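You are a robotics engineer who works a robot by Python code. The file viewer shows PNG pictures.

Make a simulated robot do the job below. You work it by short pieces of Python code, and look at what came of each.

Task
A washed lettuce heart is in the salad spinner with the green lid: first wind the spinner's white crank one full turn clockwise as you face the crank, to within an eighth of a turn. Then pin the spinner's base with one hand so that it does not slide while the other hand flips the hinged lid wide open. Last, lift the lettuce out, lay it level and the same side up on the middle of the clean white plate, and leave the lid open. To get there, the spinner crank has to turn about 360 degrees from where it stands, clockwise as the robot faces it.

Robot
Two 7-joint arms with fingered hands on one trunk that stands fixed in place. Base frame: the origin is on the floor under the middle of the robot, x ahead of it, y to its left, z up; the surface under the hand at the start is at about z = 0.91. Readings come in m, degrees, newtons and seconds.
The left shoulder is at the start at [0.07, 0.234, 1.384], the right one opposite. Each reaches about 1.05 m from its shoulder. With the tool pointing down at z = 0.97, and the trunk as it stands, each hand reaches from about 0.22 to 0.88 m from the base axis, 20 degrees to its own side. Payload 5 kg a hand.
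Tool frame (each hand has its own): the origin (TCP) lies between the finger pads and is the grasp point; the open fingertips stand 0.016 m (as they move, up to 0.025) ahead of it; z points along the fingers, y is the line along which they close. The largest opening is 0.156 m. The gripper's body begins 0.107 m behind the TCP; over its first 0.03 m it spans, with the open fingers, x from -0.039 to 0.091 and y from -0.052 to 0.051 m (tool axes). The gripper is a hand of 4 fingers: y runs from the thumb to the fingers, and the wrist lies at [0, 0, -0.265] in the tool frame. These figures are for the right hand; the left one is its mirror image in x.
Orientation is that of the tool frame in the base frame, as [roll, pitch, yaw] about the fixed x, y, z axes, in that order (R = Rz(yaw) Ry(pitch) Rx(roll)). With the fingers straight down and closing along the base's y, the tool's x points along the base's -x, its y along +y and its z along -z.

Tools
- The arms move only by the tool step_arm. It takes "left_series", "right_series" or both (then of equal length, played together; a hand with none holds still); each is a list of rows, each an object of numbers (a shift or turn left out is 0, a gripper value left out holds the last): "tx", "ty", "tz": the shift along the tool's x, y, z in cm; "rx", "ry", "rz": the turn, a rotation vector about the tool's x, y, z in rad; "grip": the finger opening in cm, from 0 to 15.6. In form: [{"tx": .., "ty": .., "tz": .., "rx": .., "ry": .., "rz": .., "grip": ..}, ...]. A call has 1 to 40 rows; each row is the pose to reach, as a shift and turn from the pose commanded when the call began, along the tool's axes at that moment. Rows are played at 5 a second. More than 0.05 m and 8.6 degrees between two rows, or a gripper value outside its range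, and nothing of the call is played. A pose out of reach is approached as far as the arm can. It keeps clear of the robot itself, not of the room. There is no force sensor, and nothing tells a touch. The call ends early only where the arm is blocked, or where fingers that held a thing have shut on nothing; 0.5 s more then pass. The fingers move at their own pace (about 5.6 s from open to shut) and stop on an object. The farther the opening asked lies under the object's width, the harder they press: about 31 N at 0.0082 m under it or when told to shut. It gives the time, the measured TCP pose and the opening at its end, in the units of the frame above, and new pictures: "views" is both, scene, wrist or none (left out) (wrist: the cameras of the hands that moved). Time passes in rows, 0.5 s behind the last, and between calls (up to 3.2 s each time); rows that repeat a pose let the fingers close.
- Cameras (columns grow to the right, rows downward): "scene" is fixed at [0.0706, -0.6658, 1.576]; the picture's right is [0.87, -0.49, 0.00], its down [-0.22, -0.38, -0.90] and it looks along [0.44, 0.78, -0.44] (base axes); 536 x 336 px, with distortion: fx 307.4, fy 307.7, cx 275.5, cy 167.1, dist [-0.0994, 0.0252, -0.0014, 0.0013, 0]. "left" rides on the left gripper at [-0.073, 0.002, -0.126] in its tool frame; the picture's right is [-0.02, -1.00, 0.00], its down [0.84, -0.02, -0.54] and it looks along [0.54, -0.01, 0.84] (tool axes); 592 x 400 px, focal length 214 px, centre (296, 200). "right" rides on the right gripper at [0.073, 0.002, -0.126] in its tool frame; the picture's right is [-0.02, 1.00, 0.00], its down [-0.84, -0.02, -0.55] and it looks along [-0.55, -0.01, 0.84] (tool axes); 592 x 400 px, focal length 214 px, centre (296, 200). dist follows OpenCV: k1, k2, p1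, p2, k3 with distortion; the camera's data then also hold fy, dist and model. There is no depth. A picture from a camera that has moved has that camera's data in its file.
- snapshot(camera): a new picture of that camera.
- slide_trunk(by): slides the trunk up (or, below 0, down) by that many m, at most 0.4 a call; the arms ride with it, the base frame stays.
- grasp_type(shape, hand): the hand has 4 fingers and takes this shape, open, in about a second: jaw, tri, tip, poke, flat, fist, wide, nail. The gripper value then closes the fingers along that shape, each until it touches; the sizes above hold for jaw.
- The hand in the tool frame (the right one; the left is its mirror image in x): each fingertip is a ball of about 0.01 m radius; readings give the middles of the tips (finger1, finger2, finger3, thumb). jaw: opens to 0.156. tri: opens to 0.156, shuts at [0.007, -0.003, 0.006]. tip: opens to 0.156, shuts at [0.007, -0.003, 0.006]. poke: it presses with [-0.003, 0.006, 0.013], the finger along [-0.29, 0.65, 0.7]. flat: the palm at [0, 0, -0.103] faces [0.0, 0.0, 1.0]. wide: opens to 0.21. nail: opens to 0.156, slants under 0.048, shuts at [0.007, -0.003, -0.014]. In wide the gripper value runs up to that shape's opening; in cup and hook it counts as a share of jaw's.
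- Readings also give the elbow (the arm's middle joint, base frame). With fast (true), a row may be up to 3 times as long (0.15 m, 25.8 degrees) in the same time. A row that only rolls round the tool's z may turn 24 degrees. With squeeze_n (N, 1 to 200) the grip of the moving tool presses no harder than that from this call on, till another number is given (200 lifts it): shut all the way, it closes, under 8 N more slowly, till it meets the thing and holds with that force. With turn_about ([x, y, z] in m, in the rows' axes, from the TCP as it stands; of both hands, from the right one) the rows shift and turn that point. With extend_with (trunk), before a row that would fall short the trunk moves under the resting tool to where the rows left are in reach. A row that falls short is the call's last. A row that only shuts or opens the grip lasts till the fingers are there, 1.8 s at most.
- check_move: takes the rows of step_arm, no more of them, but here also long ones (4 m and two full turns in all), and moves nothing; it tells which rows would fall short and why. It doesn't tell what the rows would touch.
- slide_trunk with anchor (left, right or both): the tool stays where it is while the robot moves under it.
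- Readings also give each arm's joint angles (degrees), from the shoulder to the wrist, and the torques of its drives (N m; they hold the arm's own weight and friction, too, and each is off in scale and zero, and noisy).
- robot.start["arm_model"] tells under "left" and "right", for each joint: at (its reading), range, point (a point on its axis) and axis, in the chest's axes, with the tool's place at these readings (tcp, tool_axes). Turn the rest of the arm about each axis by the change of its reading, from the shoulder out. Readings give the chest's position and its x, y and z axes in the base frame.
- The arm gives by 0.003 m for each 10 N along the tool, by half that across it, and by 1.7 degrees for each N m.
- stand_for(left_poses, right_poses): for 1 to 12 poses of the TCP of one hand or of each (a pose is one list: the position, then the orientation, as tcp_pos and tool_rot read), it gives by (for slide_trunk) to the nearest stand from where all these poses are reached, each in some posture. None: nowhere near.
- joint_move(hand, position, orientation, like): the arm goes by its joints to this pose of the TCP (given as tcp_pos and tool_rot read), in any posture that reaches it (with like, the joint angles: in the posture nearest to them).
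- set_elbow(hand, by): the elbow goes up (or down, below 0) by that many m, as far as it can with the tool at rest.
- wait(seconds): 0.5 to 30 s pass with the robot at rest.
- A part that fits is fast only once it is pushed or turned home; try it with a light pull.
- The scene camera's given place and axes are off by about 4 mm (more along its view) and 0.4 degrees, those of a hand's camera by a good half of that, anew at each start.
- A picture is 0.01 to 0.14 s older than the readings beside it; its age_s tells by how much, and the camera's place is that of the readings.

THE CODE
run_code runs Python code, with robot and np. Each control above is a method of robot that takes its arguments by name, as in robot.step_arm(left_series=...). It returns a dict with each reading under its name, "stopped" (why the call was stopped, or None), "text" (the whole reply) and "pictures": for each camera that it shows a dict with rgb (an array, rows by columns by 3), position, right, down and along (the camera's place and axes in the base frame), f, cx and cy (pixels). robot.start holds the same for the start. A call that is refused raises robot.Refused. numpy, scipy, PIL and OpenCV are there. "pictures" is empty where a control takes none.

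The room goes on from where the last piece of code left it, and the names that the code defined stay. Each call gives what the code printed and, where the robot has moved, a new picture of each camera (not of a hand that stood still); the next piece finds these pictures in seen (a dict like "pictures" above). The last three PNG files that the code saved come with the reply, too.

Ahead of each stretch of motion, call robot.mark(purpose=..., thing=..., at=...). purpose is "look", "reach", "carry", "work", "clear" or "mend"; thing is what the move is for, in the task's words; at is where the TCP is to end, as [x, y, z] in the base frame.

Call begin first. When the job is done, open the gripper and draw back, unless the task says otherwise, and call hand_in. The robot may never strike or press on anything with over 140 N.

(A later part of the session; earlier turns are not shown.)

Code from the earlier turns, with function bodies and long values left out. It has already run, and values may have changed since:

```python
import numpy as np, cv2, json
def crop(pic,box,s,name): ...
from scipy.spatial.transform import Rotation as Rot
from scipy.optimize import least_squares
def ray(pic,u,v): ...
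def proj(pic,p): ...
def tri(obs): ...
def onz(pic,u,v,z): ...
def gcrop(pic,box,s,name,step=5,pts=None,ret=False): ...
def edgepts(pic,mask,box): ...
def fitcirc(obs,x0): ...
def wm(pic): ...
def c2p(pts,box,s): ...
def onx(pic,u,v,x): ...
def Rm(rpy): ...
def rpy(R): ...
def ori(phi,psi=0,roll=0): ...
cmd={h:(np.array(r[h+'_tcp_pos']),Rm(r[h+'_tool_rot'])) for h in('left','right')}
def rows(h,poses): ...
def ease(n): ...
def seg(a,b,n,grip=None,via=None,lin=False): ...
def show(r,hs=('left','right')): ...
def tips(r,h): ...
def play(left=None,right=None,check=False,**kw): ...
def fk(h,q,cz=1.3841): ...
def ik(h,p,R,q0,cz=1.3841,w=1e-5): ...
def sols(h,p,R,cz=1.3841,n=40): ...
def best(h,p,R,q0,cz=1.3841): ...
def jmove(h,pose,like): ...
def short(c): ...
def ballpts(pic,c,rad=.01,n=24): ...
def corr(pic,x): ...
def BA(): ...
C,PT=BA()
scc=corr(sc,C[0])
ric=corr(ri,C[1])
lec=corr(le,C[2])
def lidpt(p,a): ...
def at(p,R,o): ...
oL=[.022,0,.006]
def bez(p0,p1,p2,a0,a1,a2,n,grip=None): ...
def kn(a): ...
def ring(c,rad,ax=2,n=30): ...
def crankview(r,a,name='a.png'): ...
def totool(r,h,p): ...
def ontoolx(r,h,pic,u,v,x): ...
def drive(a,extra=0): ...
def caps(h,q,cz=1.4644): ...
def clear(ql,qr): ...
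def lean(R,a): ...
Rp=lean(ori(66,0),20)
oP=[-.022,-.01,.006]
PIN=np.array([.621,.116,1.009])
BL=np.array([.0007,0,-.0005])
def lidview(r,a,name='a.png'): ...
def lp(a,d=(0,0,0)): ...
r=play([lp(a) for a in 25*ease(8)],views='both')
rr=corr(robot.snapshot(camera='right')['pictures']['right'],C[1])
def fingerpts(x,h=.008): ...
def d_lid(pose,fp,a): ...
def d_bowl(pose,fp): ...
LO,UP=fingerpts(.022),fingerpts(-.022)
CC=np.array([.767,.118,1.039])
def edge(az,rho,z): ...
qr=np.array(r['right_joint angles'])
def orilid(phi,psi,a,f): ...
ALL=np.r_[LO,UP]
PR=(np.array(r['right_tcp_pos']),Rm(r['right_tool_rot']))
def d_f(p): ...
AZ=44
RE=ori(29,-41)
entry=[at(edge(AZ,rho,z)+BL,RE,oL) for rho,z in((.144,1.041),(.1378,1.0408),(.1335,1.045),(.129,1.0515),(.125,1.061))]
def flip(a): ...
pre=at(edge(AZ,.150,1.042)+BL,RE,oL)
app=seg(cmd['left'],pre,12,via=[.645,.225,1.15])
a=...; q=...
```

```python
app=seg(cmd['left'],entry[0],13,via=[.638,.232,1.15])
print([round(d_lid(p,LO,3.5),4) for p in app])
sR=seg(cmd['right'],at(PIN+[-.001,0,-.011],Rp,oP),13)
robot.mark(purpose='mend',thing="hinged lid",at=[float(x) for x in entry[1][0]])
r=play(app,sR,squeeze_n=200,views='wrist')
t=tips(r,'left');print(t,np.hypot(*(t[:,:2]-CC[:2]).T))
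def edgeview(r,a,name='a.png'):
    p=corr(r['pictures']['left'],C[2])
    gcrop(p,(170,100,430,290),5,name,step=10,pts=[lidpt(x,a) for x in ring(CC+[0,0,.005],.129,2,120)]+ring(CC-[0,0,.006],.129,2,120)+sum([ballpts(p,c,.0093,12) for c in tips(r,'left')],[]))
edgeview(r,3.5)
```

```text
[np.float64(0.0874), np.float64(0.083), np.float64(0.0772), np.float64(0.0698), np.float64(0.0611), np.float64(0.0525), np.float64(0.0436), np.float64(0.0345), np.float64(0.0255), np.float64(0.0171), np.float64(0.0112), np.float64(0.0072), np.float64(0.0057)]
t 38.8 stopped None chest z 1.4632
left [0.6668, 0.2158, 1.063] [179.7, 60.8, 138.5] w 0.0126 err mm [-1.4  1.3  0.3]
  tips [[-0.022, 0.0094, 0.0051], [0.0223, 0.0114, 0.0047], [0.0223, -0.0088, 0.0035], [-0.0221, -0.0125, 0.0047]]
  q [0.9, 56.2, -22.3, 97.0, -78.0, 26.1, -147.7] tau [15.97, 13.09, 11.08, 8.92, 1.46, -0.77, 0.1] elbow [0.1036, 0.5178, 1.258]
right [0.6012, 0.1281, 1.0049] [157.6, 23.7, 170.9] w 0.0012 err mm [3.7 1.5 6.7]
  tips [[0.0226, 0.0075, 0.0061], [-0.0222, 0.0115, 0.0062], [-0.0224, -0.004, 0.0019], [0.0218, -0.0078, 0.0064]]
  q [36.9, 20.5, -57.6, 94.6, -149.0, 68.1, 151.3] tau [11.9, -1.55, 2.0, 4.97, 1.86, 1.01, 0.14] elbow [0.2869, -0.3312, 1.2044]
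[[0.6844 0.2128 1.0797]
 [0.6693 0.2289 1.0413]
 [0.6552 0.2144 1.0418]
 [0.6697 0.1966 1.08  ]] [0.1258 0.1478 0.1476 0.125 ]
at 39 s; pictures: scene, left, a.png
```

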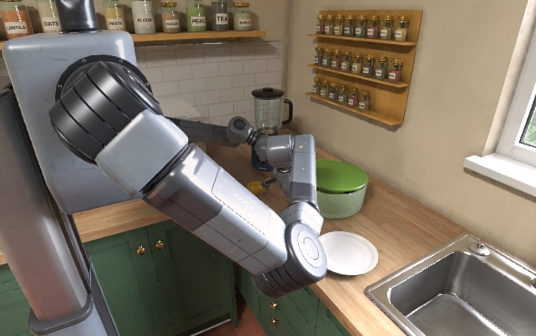

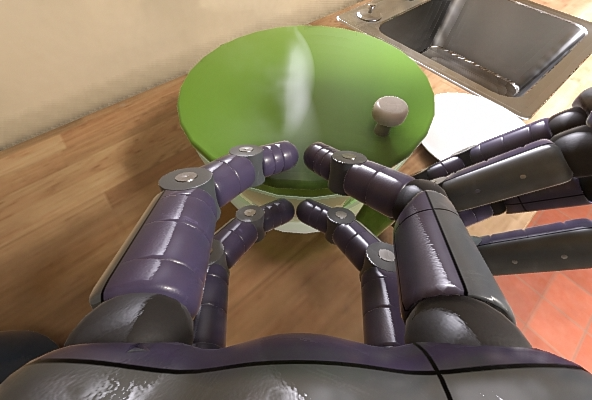

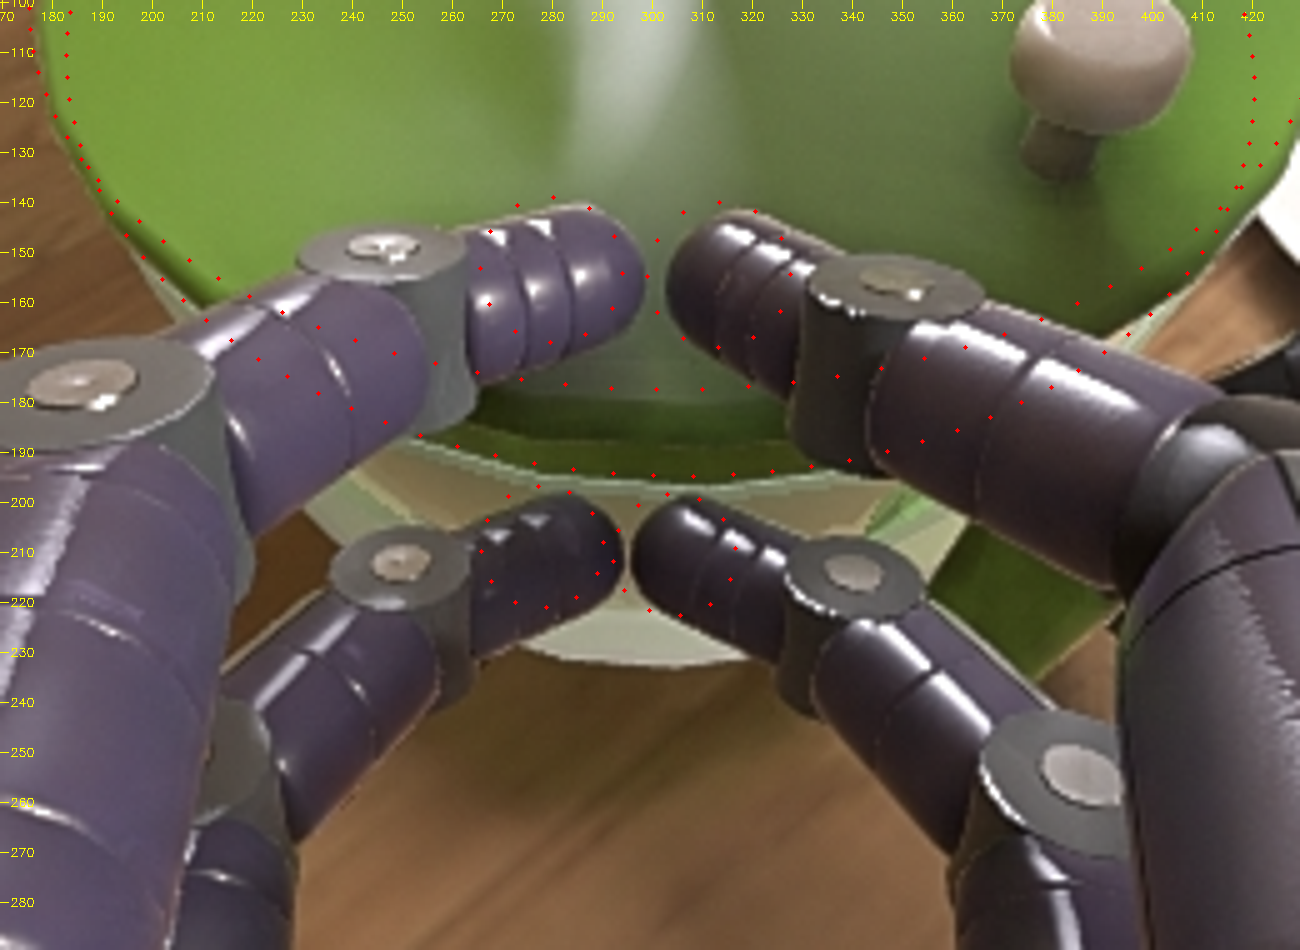

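```python
def inw(p,d=.002): return (p[0]+d*np.array([.72,-.69,0]),p[1])
sL=[inw(p) for p in entry[1:]]+[inw(flip(a),.001) for a in(12,16,21,25)]
robot.mark(purpose='work',thing="hinged lid",at=[float(x) for x in flip(100)[0]])
r=play(sL,views='wrist');edgeview(r,25.5)
```

```text
t 41.0 stopped None chest z 1.4631
left [0.6959, 0.1924, 1.1439] [-155.9, 57.8, 171.6] w 0.0116 err mm [-0.7  0.   0.5]
  tips [[-0.0214, 0.0057, 0.003], [0.0221, 0.0082, 0.0025], [0.0223, -0.0073, 0.0019], [-0.0219, -0.0087, 0.003]]
  q [14.1, 62.3, -28.6, 103.2, -96.0, 26.4, -101.9] tau [20.08, 11.87, 13.66, 6.75, 1.77, -1.55, 0.05] elbow [0.1431, 0.5385, 1.3001]
right [0.601, 0.1287, 1.0047] [157.7, 23.3, 171.1] w 0.0013 err mm [3.5 2.1 6.5]
  tips [[0.0226, 0.0075, 0.0061], [-0.0222, 0.0115, 0.0062], [-0.0224, -0.004, 0.0019], [0.0218, -0.0078, 0.0064]]
  q [36.9, 20.5, -57.6, 94.5, -148.8, 68.1, 151.2] tau [14.38, -0.69, 3.97, 4.82, 1.21, 0.96, 0.04] elbow [0.2876, -0.3295, 1.2031]
at 41 s; pictures: scene, left, a.png
```

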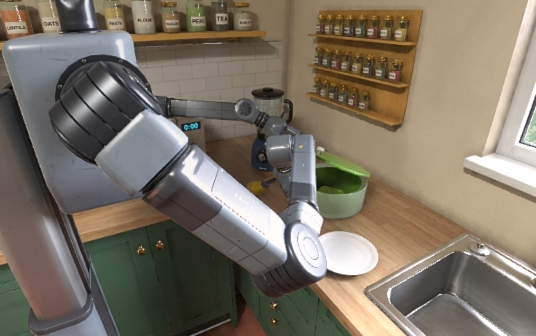

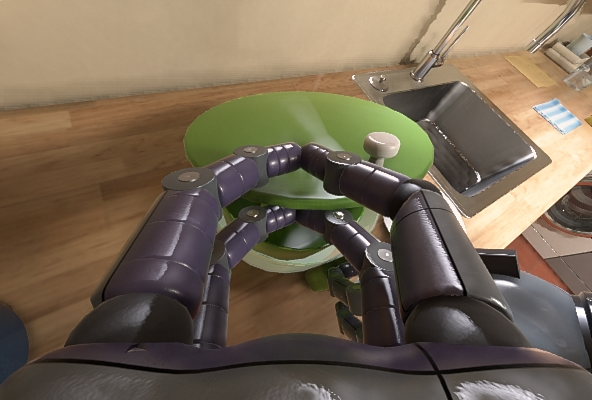

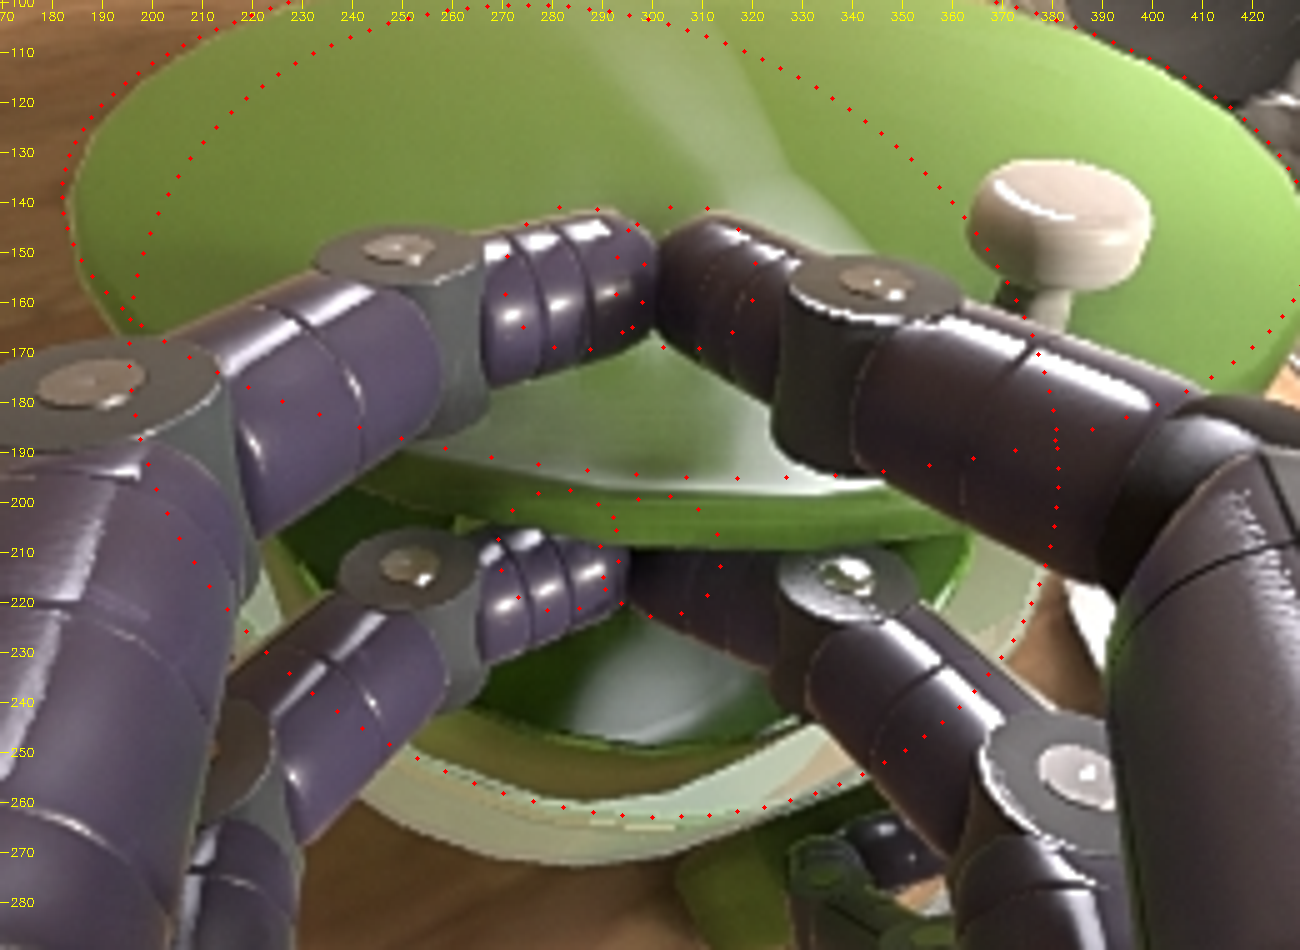

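```python
sL=[flip(a) for a in 25+(90-25)*ease(15)]
r=play(sL,views='both');edgeview(r,90)
def sview(pic,a,name='b.png'):
    gcrop(corr(pic,C[0]),(280,60,430,230),6,name,step=10,pts=[lidpt(x,a) for x in ring(CC-[0,0,.005],.129,2,40)]+ring(CC-[0,0,.006],.129,2,40))
sview(r['pictures']['scene'],90)
```

```text
t 47.2 stopped None chest z 1.4632
left [0.8937, 0.1316, 1.3077] [179.6, 61.2, 169.7] w 0.0104 err mm [0.7 0.9 0.9]
  tips [[-0.0214, 0.0057, 0.003], [0.0217, 0.0071, 0.0024], [0.022, -0.006, 0.0022], [-0.0223, -0.0085, 0.0034]]
  q [53.7, 32.3, -36.8, 84.6, -147.4, 56.3, -68.2] tau [29.76, 2.65, 10.95, 8.71, 0.73, -1.29, 0.12] elbow [0.3311, 0.4046, 1.3061]
right [0.601, 0.1287, 1.0047] [157.7, 23.3, 171.1] w 0.0013 err mm [3.5 2.1 6.5]
  tips [[0.0226, 0.0075, 0.0061], [-0.0222, 0.0115, 0.0062], [-0.0224, -0.004, 0.0019], [0.0218, -0.0078, 0.0064]]
  q [36.9, 20.5, -57.6, 94.6, -148.8, 68.1, 151.2] tau [14.37, -1.05, 3.74, 4.4, 1.06, 0.83, -0.01] elbow [0.2876, -0.3295, 1.2031]
at 47 s; pictures: scene, left, a.png, b.png
```

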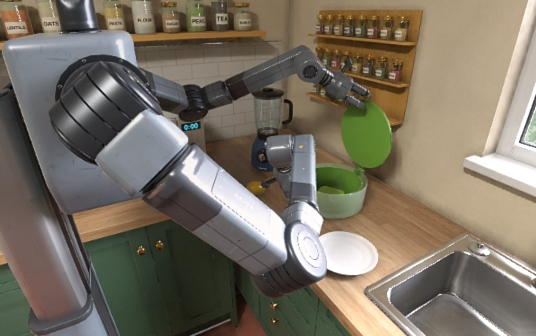

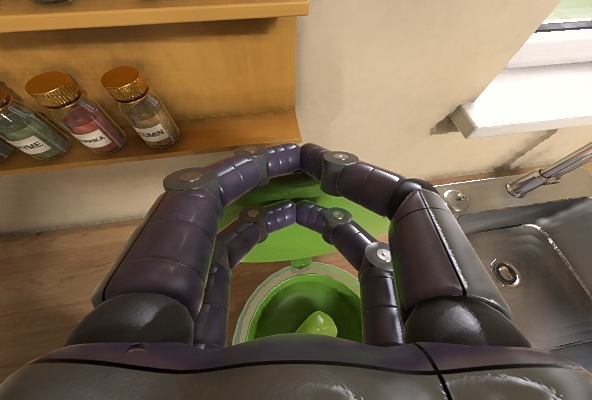

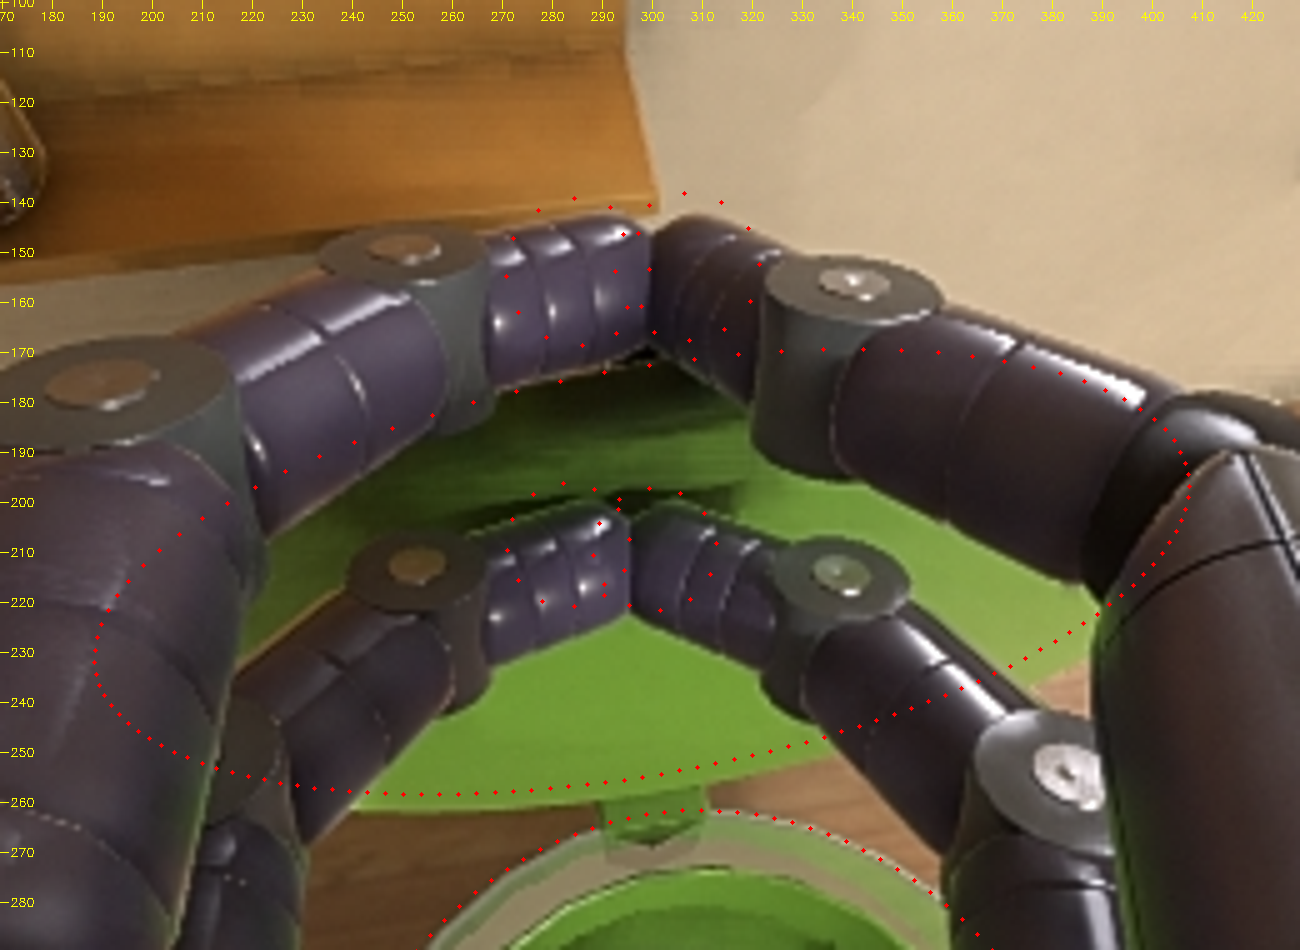

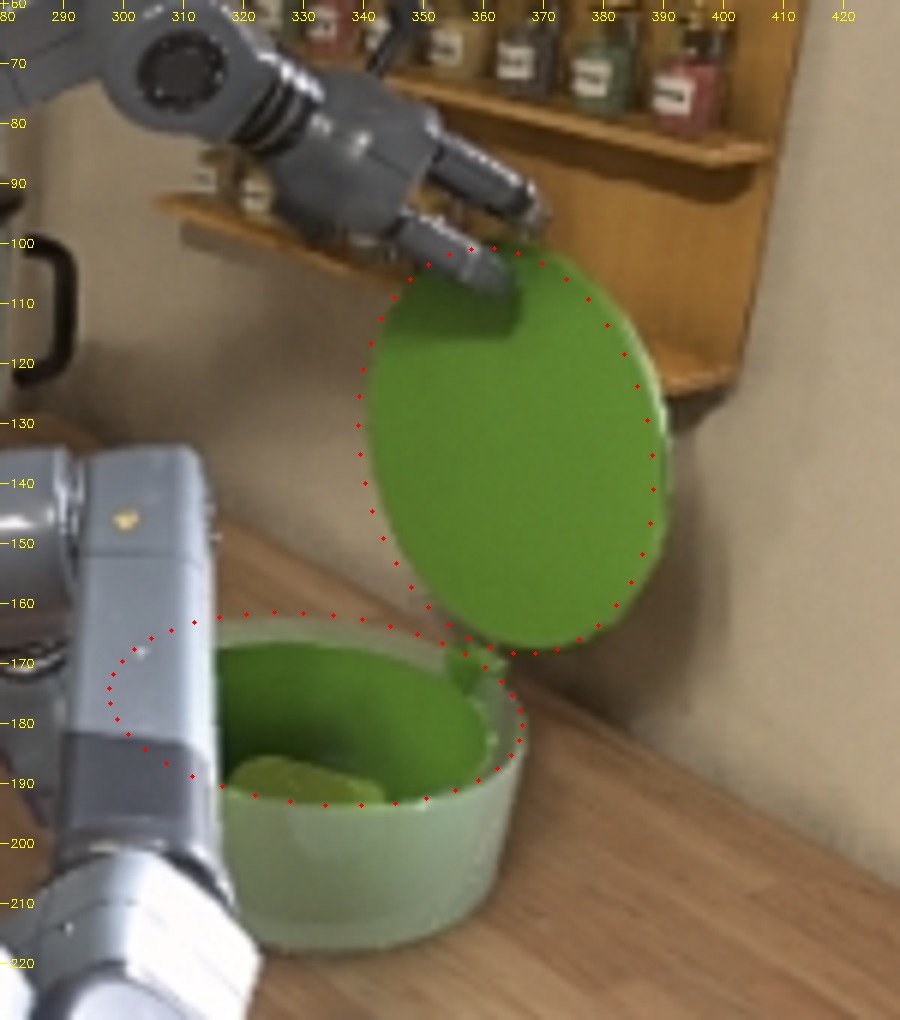

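```python
l7=corr(r['pictures']['left'],C[2]);s7=corr(r['pictures']['scene'],C[0])
print('shelf corner',tri([(l7,301,140),(scc,391.5,124.5)]))
for a in (93,97,101.5,105.5,109.5):
    r=play([flip(a-1.5),flip(a)])
    e=(np.array(r['left_tcp_pos'])-cmd['left'][0])[0]
    print(a,e)
    if r['stopped'] or e<-.0018 or abs(r['left_joint torques'][5]+1.29)>.6 or abs(r['right_joint torques'][0]-14.4)>2.5:break
aL=a
```

```text
shelf corner (array([1.0328, 0.0975, 1.2017]), [array([-0.,  0.]), array([-0.,  0.])])
t 50.3 stopped None chest z 1.4635
left [0.9045, 0.131, 1.3082] [179.6, 61.2, 169.7] w 0.0126 err mm [-1.4  0.3  0.9]
  tips [[-0.0225, 0.0046, 0.0015], [0.0217, 0.0071, 0.0024], [0.022, -0.006, 0.0022], [-0.0219, -0.0077, 0.0013]]
  q [54.3, 30.4, -36.1, 81.6, -147.6, 55.6, -70.0] tau [30.23, 2.57, 10.44, 8.74, 0.72, -1.4, 0.09] elbow [0.3388, 0.3952, 1.3039]
right [0.601, 0.1287, 1.0047] [157.7, 23.3, 171.1] w 0.0013 err mm [3.5 2.1 6.5]
  tips [[0.0226, 0.0075, 0.0061], [-0.0222, 0.0115, 0.0062], [-0.0224, -0.004, 0.0019], [0.0218, -0.0078, 0.0064]]
  q [36.9, 20.5, -57.6, 94.5, -148.8, 68.1, 151.2] tau [14.44, -1.2, 3.45, 4.68, 1.15, 0.9, 0.04] elbow [0.2895, -0.3292, 1.203]
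93 -0.0014396268805640933
t 51.3 stopped None chest z 1.4641
left [0.9207, 0.1314, 1.3077] [179.7, 60.9, 169.8] w 0.0124 err mm [-2.4  0.7  0.9]
  tips [[-0.0221, 0.0048, 0.0027], [0.0223, 0.0063, 0.0011], [0.022, -0.006, 0.0022], [-0.0219, -0.0077, 0.0013]]
  q [56.0, 28.8, -36.5, 77.7, -147.1, 54.5, -71.6] tau [32.44, 2.44, 11.17, 8.79, 0.45, -2.01, 0.08] elbow [0.3486, 0.3865, 1.309]
right [0.601, 0.1287, 1.0047] [157.6, 23.5, 171.0] w 0.0013 err mm [3.5 2.1 6.5]
  tips [[0.0226, 0.0075, 0.0061], [-0.0222, 0.0115, 0.0062], [-0.0224, -0.004, 0.0019], [0.0218, -0.0078, 0.0064]]
  q [36.9, 20.5, -57.6, 94.4, -148.8, 68.0, 151.1] tau [14.0, -1.48, 3.53, 5.21, 1.28, 0.99, 0.01] elbow [0.2877, -0.3314, 1.2056]
97 -0.0024475756280647465
at 51 s; pictures: scene, left
```

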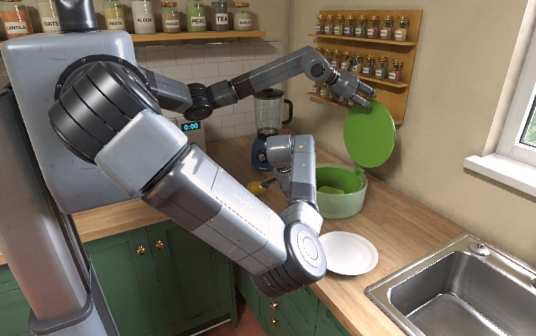

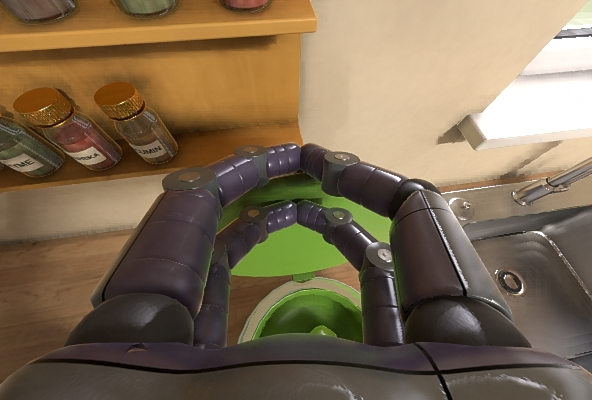

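```python
def shift(p,q,box):
    f=lambda x:cv2.cvtColor(x['rgb'],cv2.COLOR_RGB2GRAY)[box[1]:box[3],box[0]:box[2]].astype(np.float32)
    W=np.eye(2,3,dtype=np.float32);return cv2.findTransformECC(f(p),f(q),W,cv2.MOTION_TRANSLATION)[1][:,2]
r8=robot.snapshot(camera='right')['pictures']['right'];s8=robot.snapshot(camera='scene')['pictures']['scene']
print('knob px shift',shift(rr,r8,(162,90,225,150)),'lemon',shift(rr,r8,(450,5,550,65)),'bowl in scene',shift(s7,s8,(325,196,372,224)))
r=play([flip(98)])
r9=robot.snapshot(camera='right')['pictures']['right'];s9=robot.snapshot(camera='scene')['pictures']['scene']
print('knob px shift',shift(rr,r9,(162,90,225,150)),'lemon',shift(rr,r9,(450,5,550,65)),'bowl in scene',shift(s7,s9,(325,196,372,224)),'lid',shift(s8,s9,(378,108,402,160)))
```

```text
knob px shift [0.4496 2.4454] lemon [-2.2989  1.8451] bowl in scene [ 0.0074 -0.0257]
t 54.2 stopped None chest z 1.4641
left [0.9207, 0.128, 1.3071] [179.9, 60.7, 169.8] w 0.0134 err mm [-6.7 -2.7  0.6]
  tips [[-0.0221, 0.0048, 0.0027], [0.0228, 0.0059, -0.001], [0.0219, -0.0067, 0.0008], [-0.0219, -0.0077, 0.0013]]
  q [56.4, 28.3, -36.6, 77.0, -146.9, 54.4, -71.9] tau [34.03, 3.04, 12.02, 7.13, -0.24, -2.52, 0.03] elbow [0.3492, 0.3858, 1.31]
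right [0.6009, 0.1288, 1.0045] [157.6, 23.4, 171.0] w 0.0018 err mm [3.4 2.2 6.3]
  tips [[0.0226, 0.0075, 0.0061], [-0.0222, 0.0115, 0.0062], [-0.0214, -0.0039, 0.0009], [0.0218, -0.0078, 0.0064]]
  q [36.9, 20.4, -57.6, 94.3, -148.8, 67.9, 151.0] tau [14.04, -1.06, 3.55, 5.43, 1.28, 1.26, -0.01] elbow [0.2877, -0.3314, 1.2056]
knob px shift [0.2659 2.8381] lemon [-2.4531  2.0321] bowl in scene [-0.0116 -0.0131] lid [0.0025 0.0005]
at 54 s; pictures: scene
```

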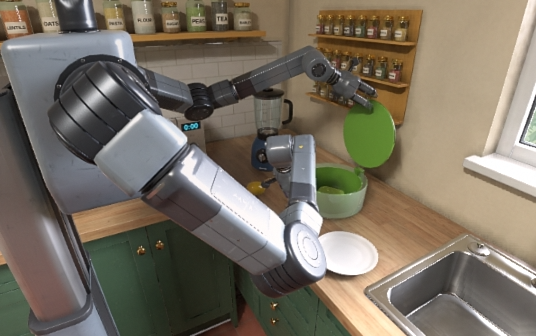

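```python
gcrop(l7,(230,255,370,350),8,'a.png',step=10,pts=ring([.767,.118,1.025],.112,2,40))
gcrop(corr(s9,C[0]),(300,155,375,222),12,'b.png',step=5,pts=ring([.767,.118,1.025],.112,2,40))
print([onz(l7,318,311,z) for z in(.96,.98)]);print([onz(s7,u,v,.98) for u,v in((318,190),(324,186),(335,188),(343,192))])
po=[(scc,c2p([(300,770),(330,700),(400,652),(480,637),(580,652),(680,705),(745,775),(757,830),(720,895),(640,938),(550,946),(450,925),(360,870),(315,820)],(270,140),7)),
(ric,c2p([(55,270),(85,170),(160,95),(250,70),(340,92),(410,165),(438,255),(410,350),(335,430),(240,460),(140,432),(80,360)],(270,85),6)),
(lec,c2p([(690,490),(720,370),(800,260),(900,190),(1010,166),(1110,205),(1162,310),(1140,440),(1060,560),(950,645),(840,675),(740,635),(700,570)],(300,0),6))]
print(fitcirc(po,[.617,-.142,.93,.1]))
```

```text
[array([0.8123, 0.0913, 0.96  ]), array([0.8124, 0.0936, 0.98  ])]
[array([0.7163, 0.1315, 0.98  ]), array([0.7554, 0.1447, 0.98  ]), array([0.7829, 0.1111, 0.98  ]), array([0.79  , 0.0723, 0.98  ])]
(array([ 0.6222, -0.1409,  0.9281,  0.1002]), np.float64(0.0016489580943670923))
at 54 s; pictures: a.png, b.png
```

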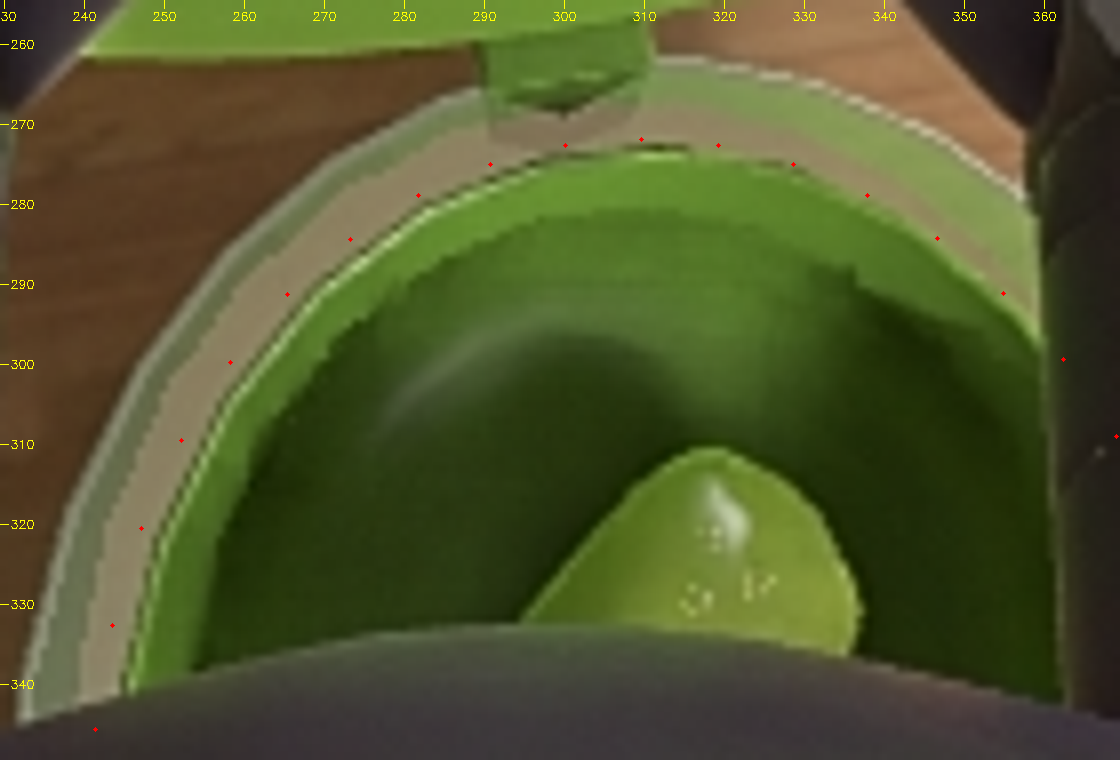

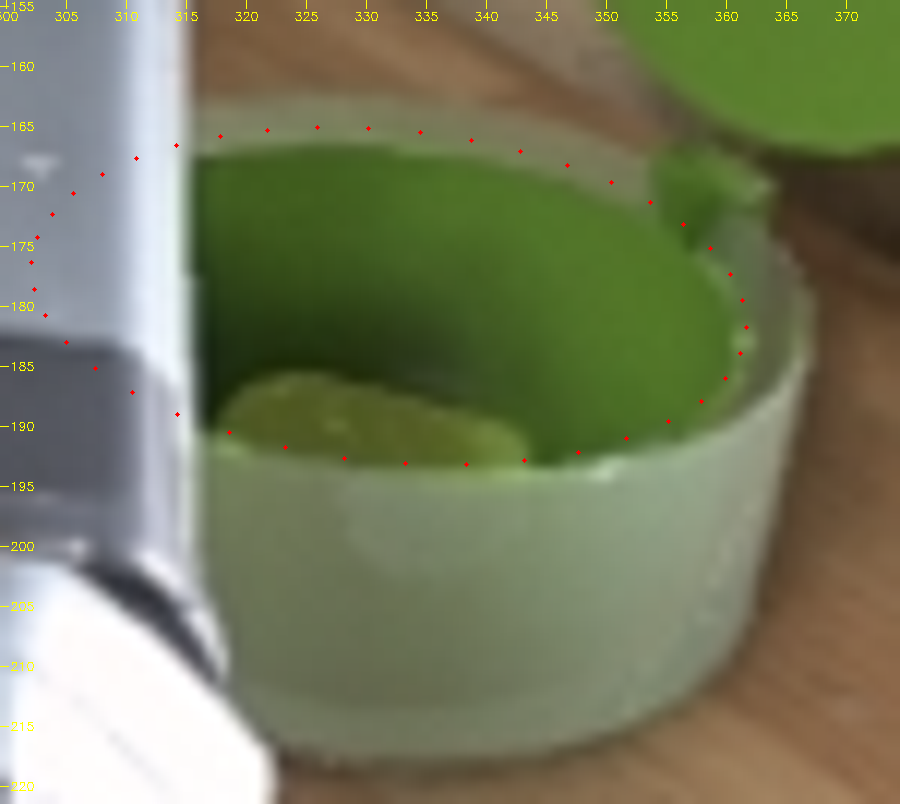

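```python
RG=ori(90,-30);above=(np.array([.767,.118,1.075]),RG)
sL=seg(cmd['left'],above,16,grip=10.0,via=[.80,.125,1.27])
Rpark=(np.array([.42,-.24,1.06]),ori(70,0))
sR=[cmd['right']]*2+seg(cmd['right'],at(PIN+[-.006,0,.018],Rp,oP),2,lin=True)
sR+=seg(sR[-1],Rpark,12,grip=5.0,via=[.54,.09,1.10])
print(short(robot.check_move(left_series=rows('left',sL+[([.767,.118,.96],RG),above,([.622,-.141,1.05],RG),([.622,-.141,.945],RG)]),right_series=rows('right',sR+[Rpark]*4))))
print(max(np.linalg.norm(a[0]-b[0]) for a,b in zip(sR,sR[1:])))
q=np.array(r['left_joint angles']);qr=np.array(r['right_joint angles'])
for a,b in zip(sL+[([.622,-.141,1.05],RG),([.622,-.141,.945],RG)],sR+[Rpark]*2):
    q,_=ik('left',np.array(a[0]),a[1],q,1.464);qr,_=ik('right',b[0],b[1],qr,1.464);print(round(clear(q,qr),3),round(d_lid((np.array(a[0]),a[1]),np.r_[fingerpts(.022,.04),fingerpts(-.022,.04)],95),3),end=' | ')
```

```text
every row is in reach
0.05160283348310871
0.199 -0.011 | 0.201 0.001 | 0.193 0.002 | 0.185 0.003 | 0.18 0.014 | 0.176 0.026 | 0.176 0.037 | 0.183 0.047 | 0.198 0.055 | 0.221 0.063 | 0.249 0.067 | 0.28 0.07 | 0.316 0.072 | 0.354 0.073 | 0.389 0.072 | 0.418 0.071 | 0.152 0.234 | 0.152 0.256 |
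at 56 s; pictures: scene
```

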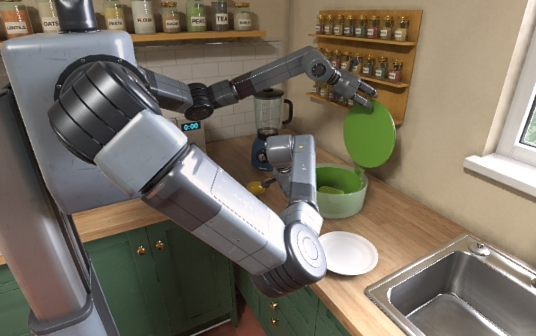

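```python
p0,R0=cmd['left']
sL=[(p0+[-.012,0,.002],R0),(p0+[-.032,0,.002],R0)]
sL+=seg(sL[-1],above,15,grip=10.0,via=[.80,.125,1.28])
sR=[cmd['right']]*2+seg(cmd['right'],at(PIN+[-.006,0,.018],Rp,oP),2,lin=True)
sR+=seg(sR[-1],Rpark,13,grip=5.0,via=[.54,.08,1.10])
print(short(robot.check_move(left_series=rows('left',sL),right_series=rows('right',sR))),max(np.linalg.norm(a[0]-b[0]) for a,b in zip(sR,sR[1:])))
robot.mark(purpose='reach',thing="lettuce heart",at=[.767,.118,.96])
r=play(sL,sR,views='both')
l8=corr(r['pictures']['left'],C[2]);s8=corr(r['pictures']['scene'],C[0])
gcrop(l8,(200,80,400,260),6,'a.png',step=10,pts=ring([.767,.118,.96],.05,2,20)+[[.767,.118,.96]])
gcrop(s8,(275,90,405,285),6,'b.png',step=10)
```

```text
every row is in reach 0.04679051259015527
t 63.1 stopped None chest z 1.4634
left [0.7659, 0.1195, 1.075] [180.0, 0.0, 149.8] w 0.101 err mm [-1.1  1.5  0. ]
  tips [[-0.0218, 0.0597, 0.0058], [0.0223, 0.0604, 0.0056], [0.022, -0.06, 0.0059], [-0.022, -0.0602, 0.0065]]
  q [63.2, 16.6, -49.4, 48.6, -130.3, 94.4, -99.2] tau [33.91, -0.08, 7.69, 8.24, 1.49, 0.17, 0.02] elbow [0.388, 0.3125, 1.3298]
right [0.4184, -0.2407, 1.06] [179.9, 20.0, 179.7] w 0.0492 err mm [-1.6 -0.7  0. ]
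  tips [[0.0216, 0.0354, 0.0067], [-0.0222, 0.0349, 0.0059], [-0.0225, -0.0352, 0.0053], [0.022, -0.0344, 0.0078]]
  q [22.2, 86.7, -45.4, 138.2, -127.0, 65.7, 148.2] tau [10.09, 12.4, 8.61, 3.59, 0.6, -0.25, -0.09] elbow [0.1086, -0.582, 1.4294]
at 63 s; pictures: scene, right, left, a.png, b.png
```

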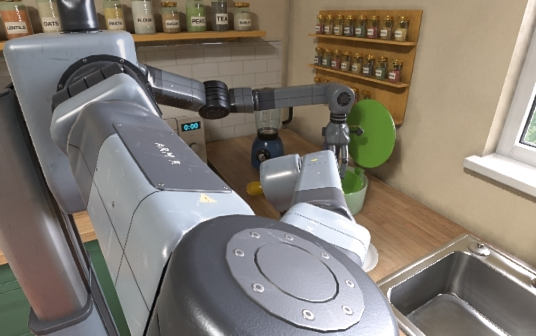

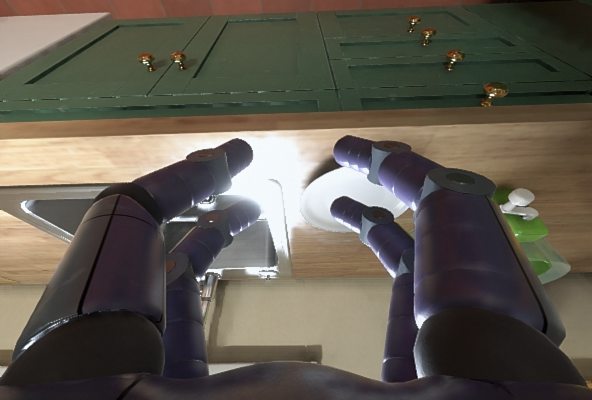

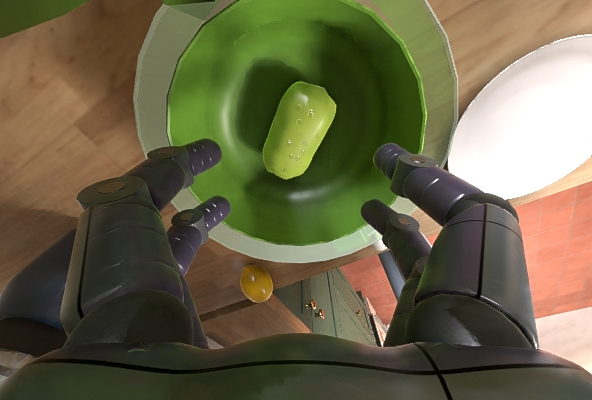

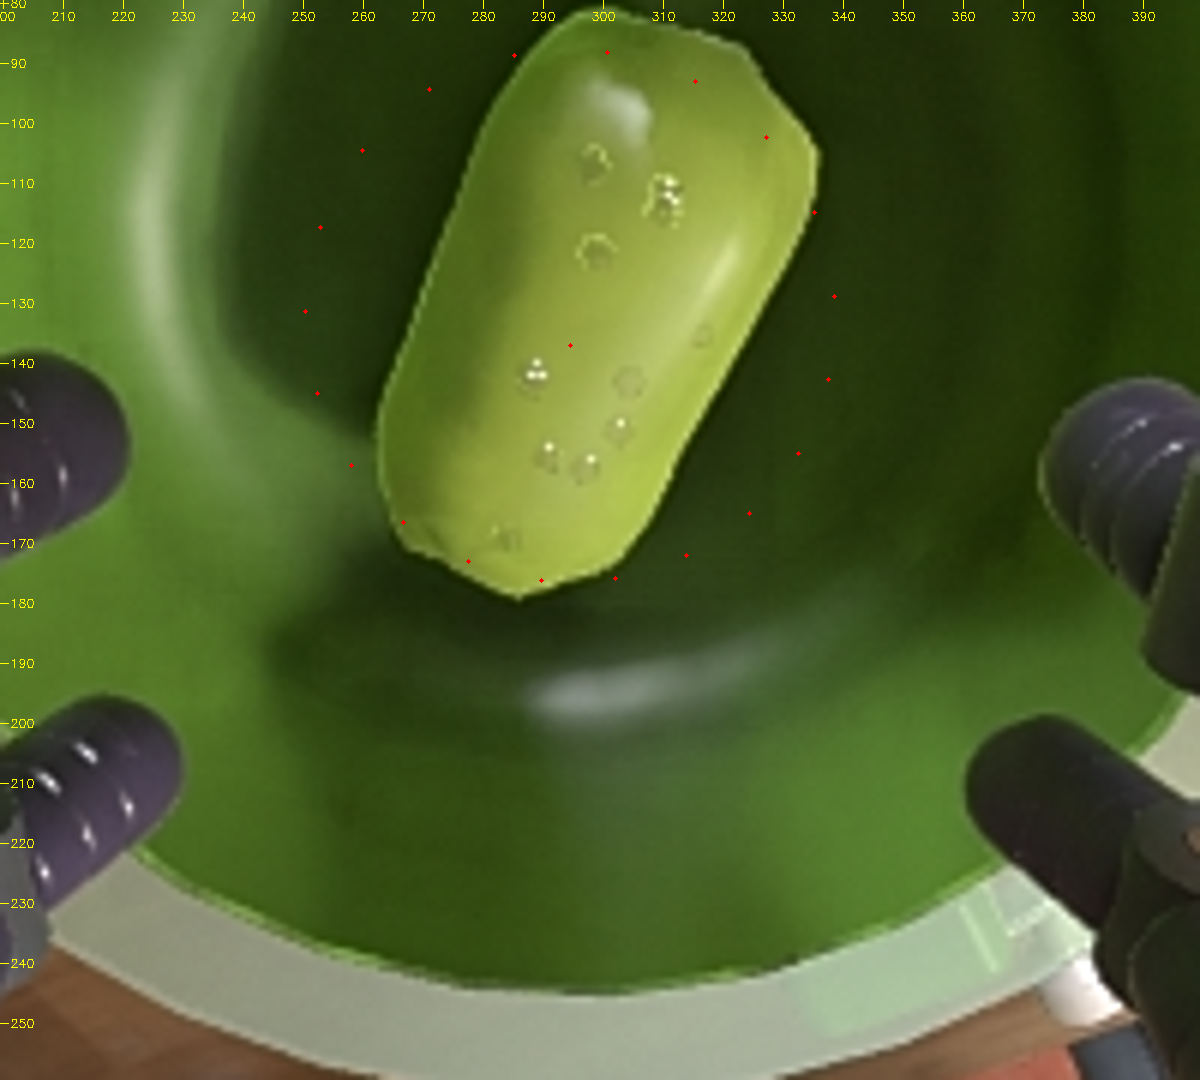

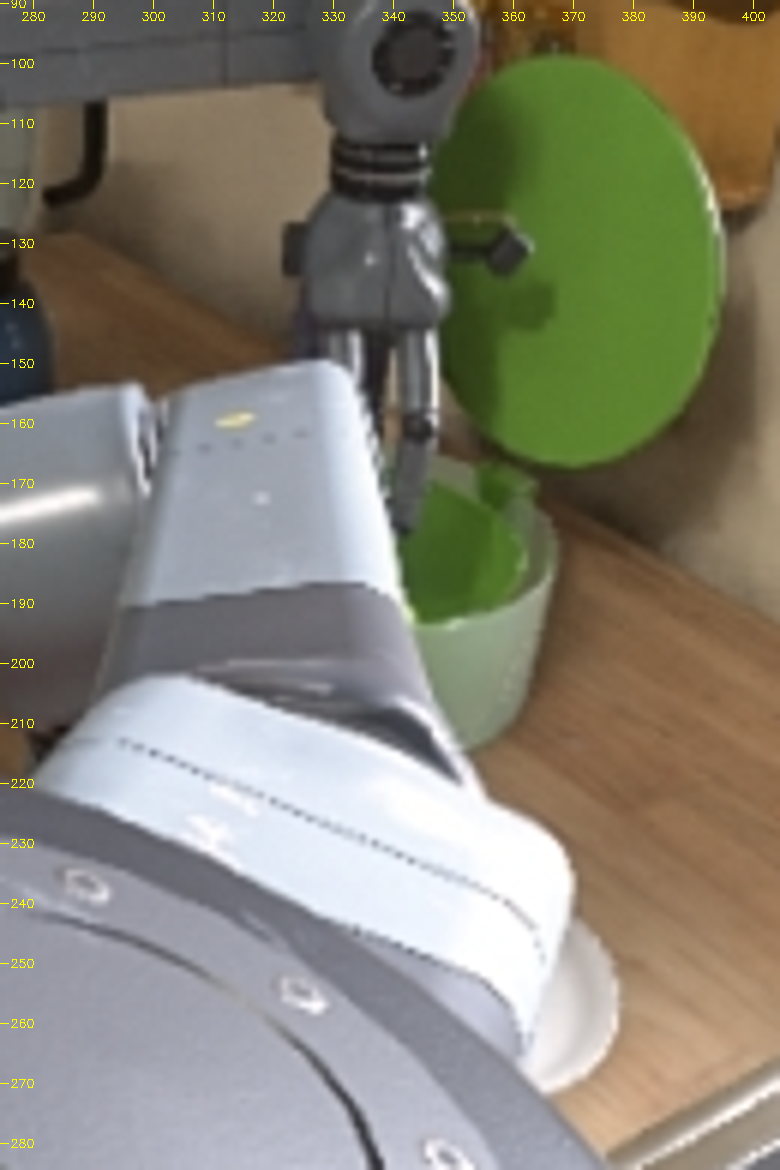

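```python
sil=[(l8,c2p([(610,8),(690,28),(748,50),(818,150),(812,215),(740,355),(670,485),(622,562),(520,598),(405,547),(378,450),(388,385),(440,245),(490,115),(545,38)],(200,80),6)),
(l7,c2p([(525,622),(580,552),(635,490),(680,458),(715,447),(770,470),(820,520),(852,580),(860,620)],(230,255),8)),
(corr(s9,C[0]),c2p([(220,425),(245,388),(300,372),(370,385),(440,405),(500,428),(527,455)],(300,155),12))]
def sq(x,pts):
    q=(pts-x[:3])@Rot.from_euler('z',x[3]).as_matrix()
    rr_=((abs(q[:,1])/x[5])**x[8]+(abs(q[:,2])/x[6])**x[8])**(1/x[8])
    return ((abs(q[:,0])/x[4])**x[7]+rr_**x[7])**(1/x[7])
def fitlet(sil,x0):
    R_=[ray(p,u,v) for p,pts in sil for u,v in pts]
    def res(x):
        o=[]
        for a,d in R_:
            t=(x[:3]-a)@d+np.linspace(-.07,.07,281);o.append(sq(x,a+t[:,None]*d).min()-1)
        return np.r_[o,(x[8]-2)*.1]
    s=least_squares(res,x0,x_scale=[.01,.01,.01,.1,.01,.01,.01,1,1]);print(s.x,np.degrees(s.x[3]),np.std(s.fun));return s.x
XL=fitlet(sil,np.array([.767,.118,.96,-.9,.05,.028,.025,4,2]))
print('drops',tri([(l8,310.5,112.5),(l7,324.3,327.5)]),tri([(l8,299,121.5),(l7,316.3,329.5)]),tri([(l8,298.7,106.5),(l7,318.8,321.5)]))
```

```text
[ 0.7663  0.1149  0.9443 -0.9557  0.0541  0.0308  0.039   3.97    2.0185] -54.758525781097944 0.025942310524275636
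drops (array([0.7854, 0.0887, 0.9816]), [array([1.1, 0.5]), array([-0.5, -0.5])]) (array([0.784 , 0.1032, 0.9814]), [array([0.3, 0.1]), array([-0.1, -0.1])]) (array([0.7962, 0.0965, 0.983 ]), [array([0.8, 0.5]), array([-0.3, -0.4])])
at 63 s; pictures: none, as the robot has not moved
```

```python
RG=ori(90,-55);G=np.array([.769,.1135,.957])
sL=seg(cmd['left'],(G,RG),9,grip=8.0)
print(short(robot.check_move(left_series=rows('left',sL+[(G+[0,0,.13],RG),([.622,-.141,1.05],ori(90,-45)),([.622,-.141,.945],ori(90,-45))]))))
r=play(sL,views='wrist')
l9=corr(r['pictures']['left'],C[2]);print(tips(r,'left'))
gcrop(l9,(170,80,420,290),5,'a.png',step=10,pts=sum([ballpts(l9,c,.0093,12) for c in tips(r,'left')],[]))
```

```text
every row is in reach
t 65.3 stopped None chest z 1.4641
left [0.7668, 0.1126, 0.9578] [179.8, -0.2, 125.1] w 0.0801 err mm [-2.2 -0.9  0.8]
  tips [[-0.0214, 0.0486, 0.0069], [0.022, 0.0501, 0.0059], [0.0214, -0.0485, 0.0059], [-0.0219, -0.0502, 0.0056]]
  q [60.5, 11.1, -54.2, 34.5, -129.8, 81.3, -127.8] tau [33.05, -0.25, 5.56, 8.29, 1.37, 0.09, 0.07] elbow [0.3859, 0.2743, 1.3075]
right [0.4187, -0.2411, 1.0597] [179.9, 20.0, 179.7] w 0.0492 err mm [-1.3 -1.1 -0.3]
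  tips [[0.0216, 0.0354, 0.0067], [-0.0222, 0.0349, 0.0059], [-0.0225, -0.0352, 0.0053], [0.022, -0.0344, 0.0078]]
  q [22.2, 86.6, -45.4, 138.2, -127.0, 65.7, 148.2] tau [10.93, 12.11, 8.28, 3.76, 0.73, -0.37, -0.1] elbow [0.1086, -0.582, 1.4294]
[[0.8189 0.1231 0.951 ]
 [0.7951 0.1594 0.9522]
 [0.7148 0.1022 0.9518]
 [0.7383 0.0658 0.9519]]
at 65 s; pictures: scene, left, a.png
```

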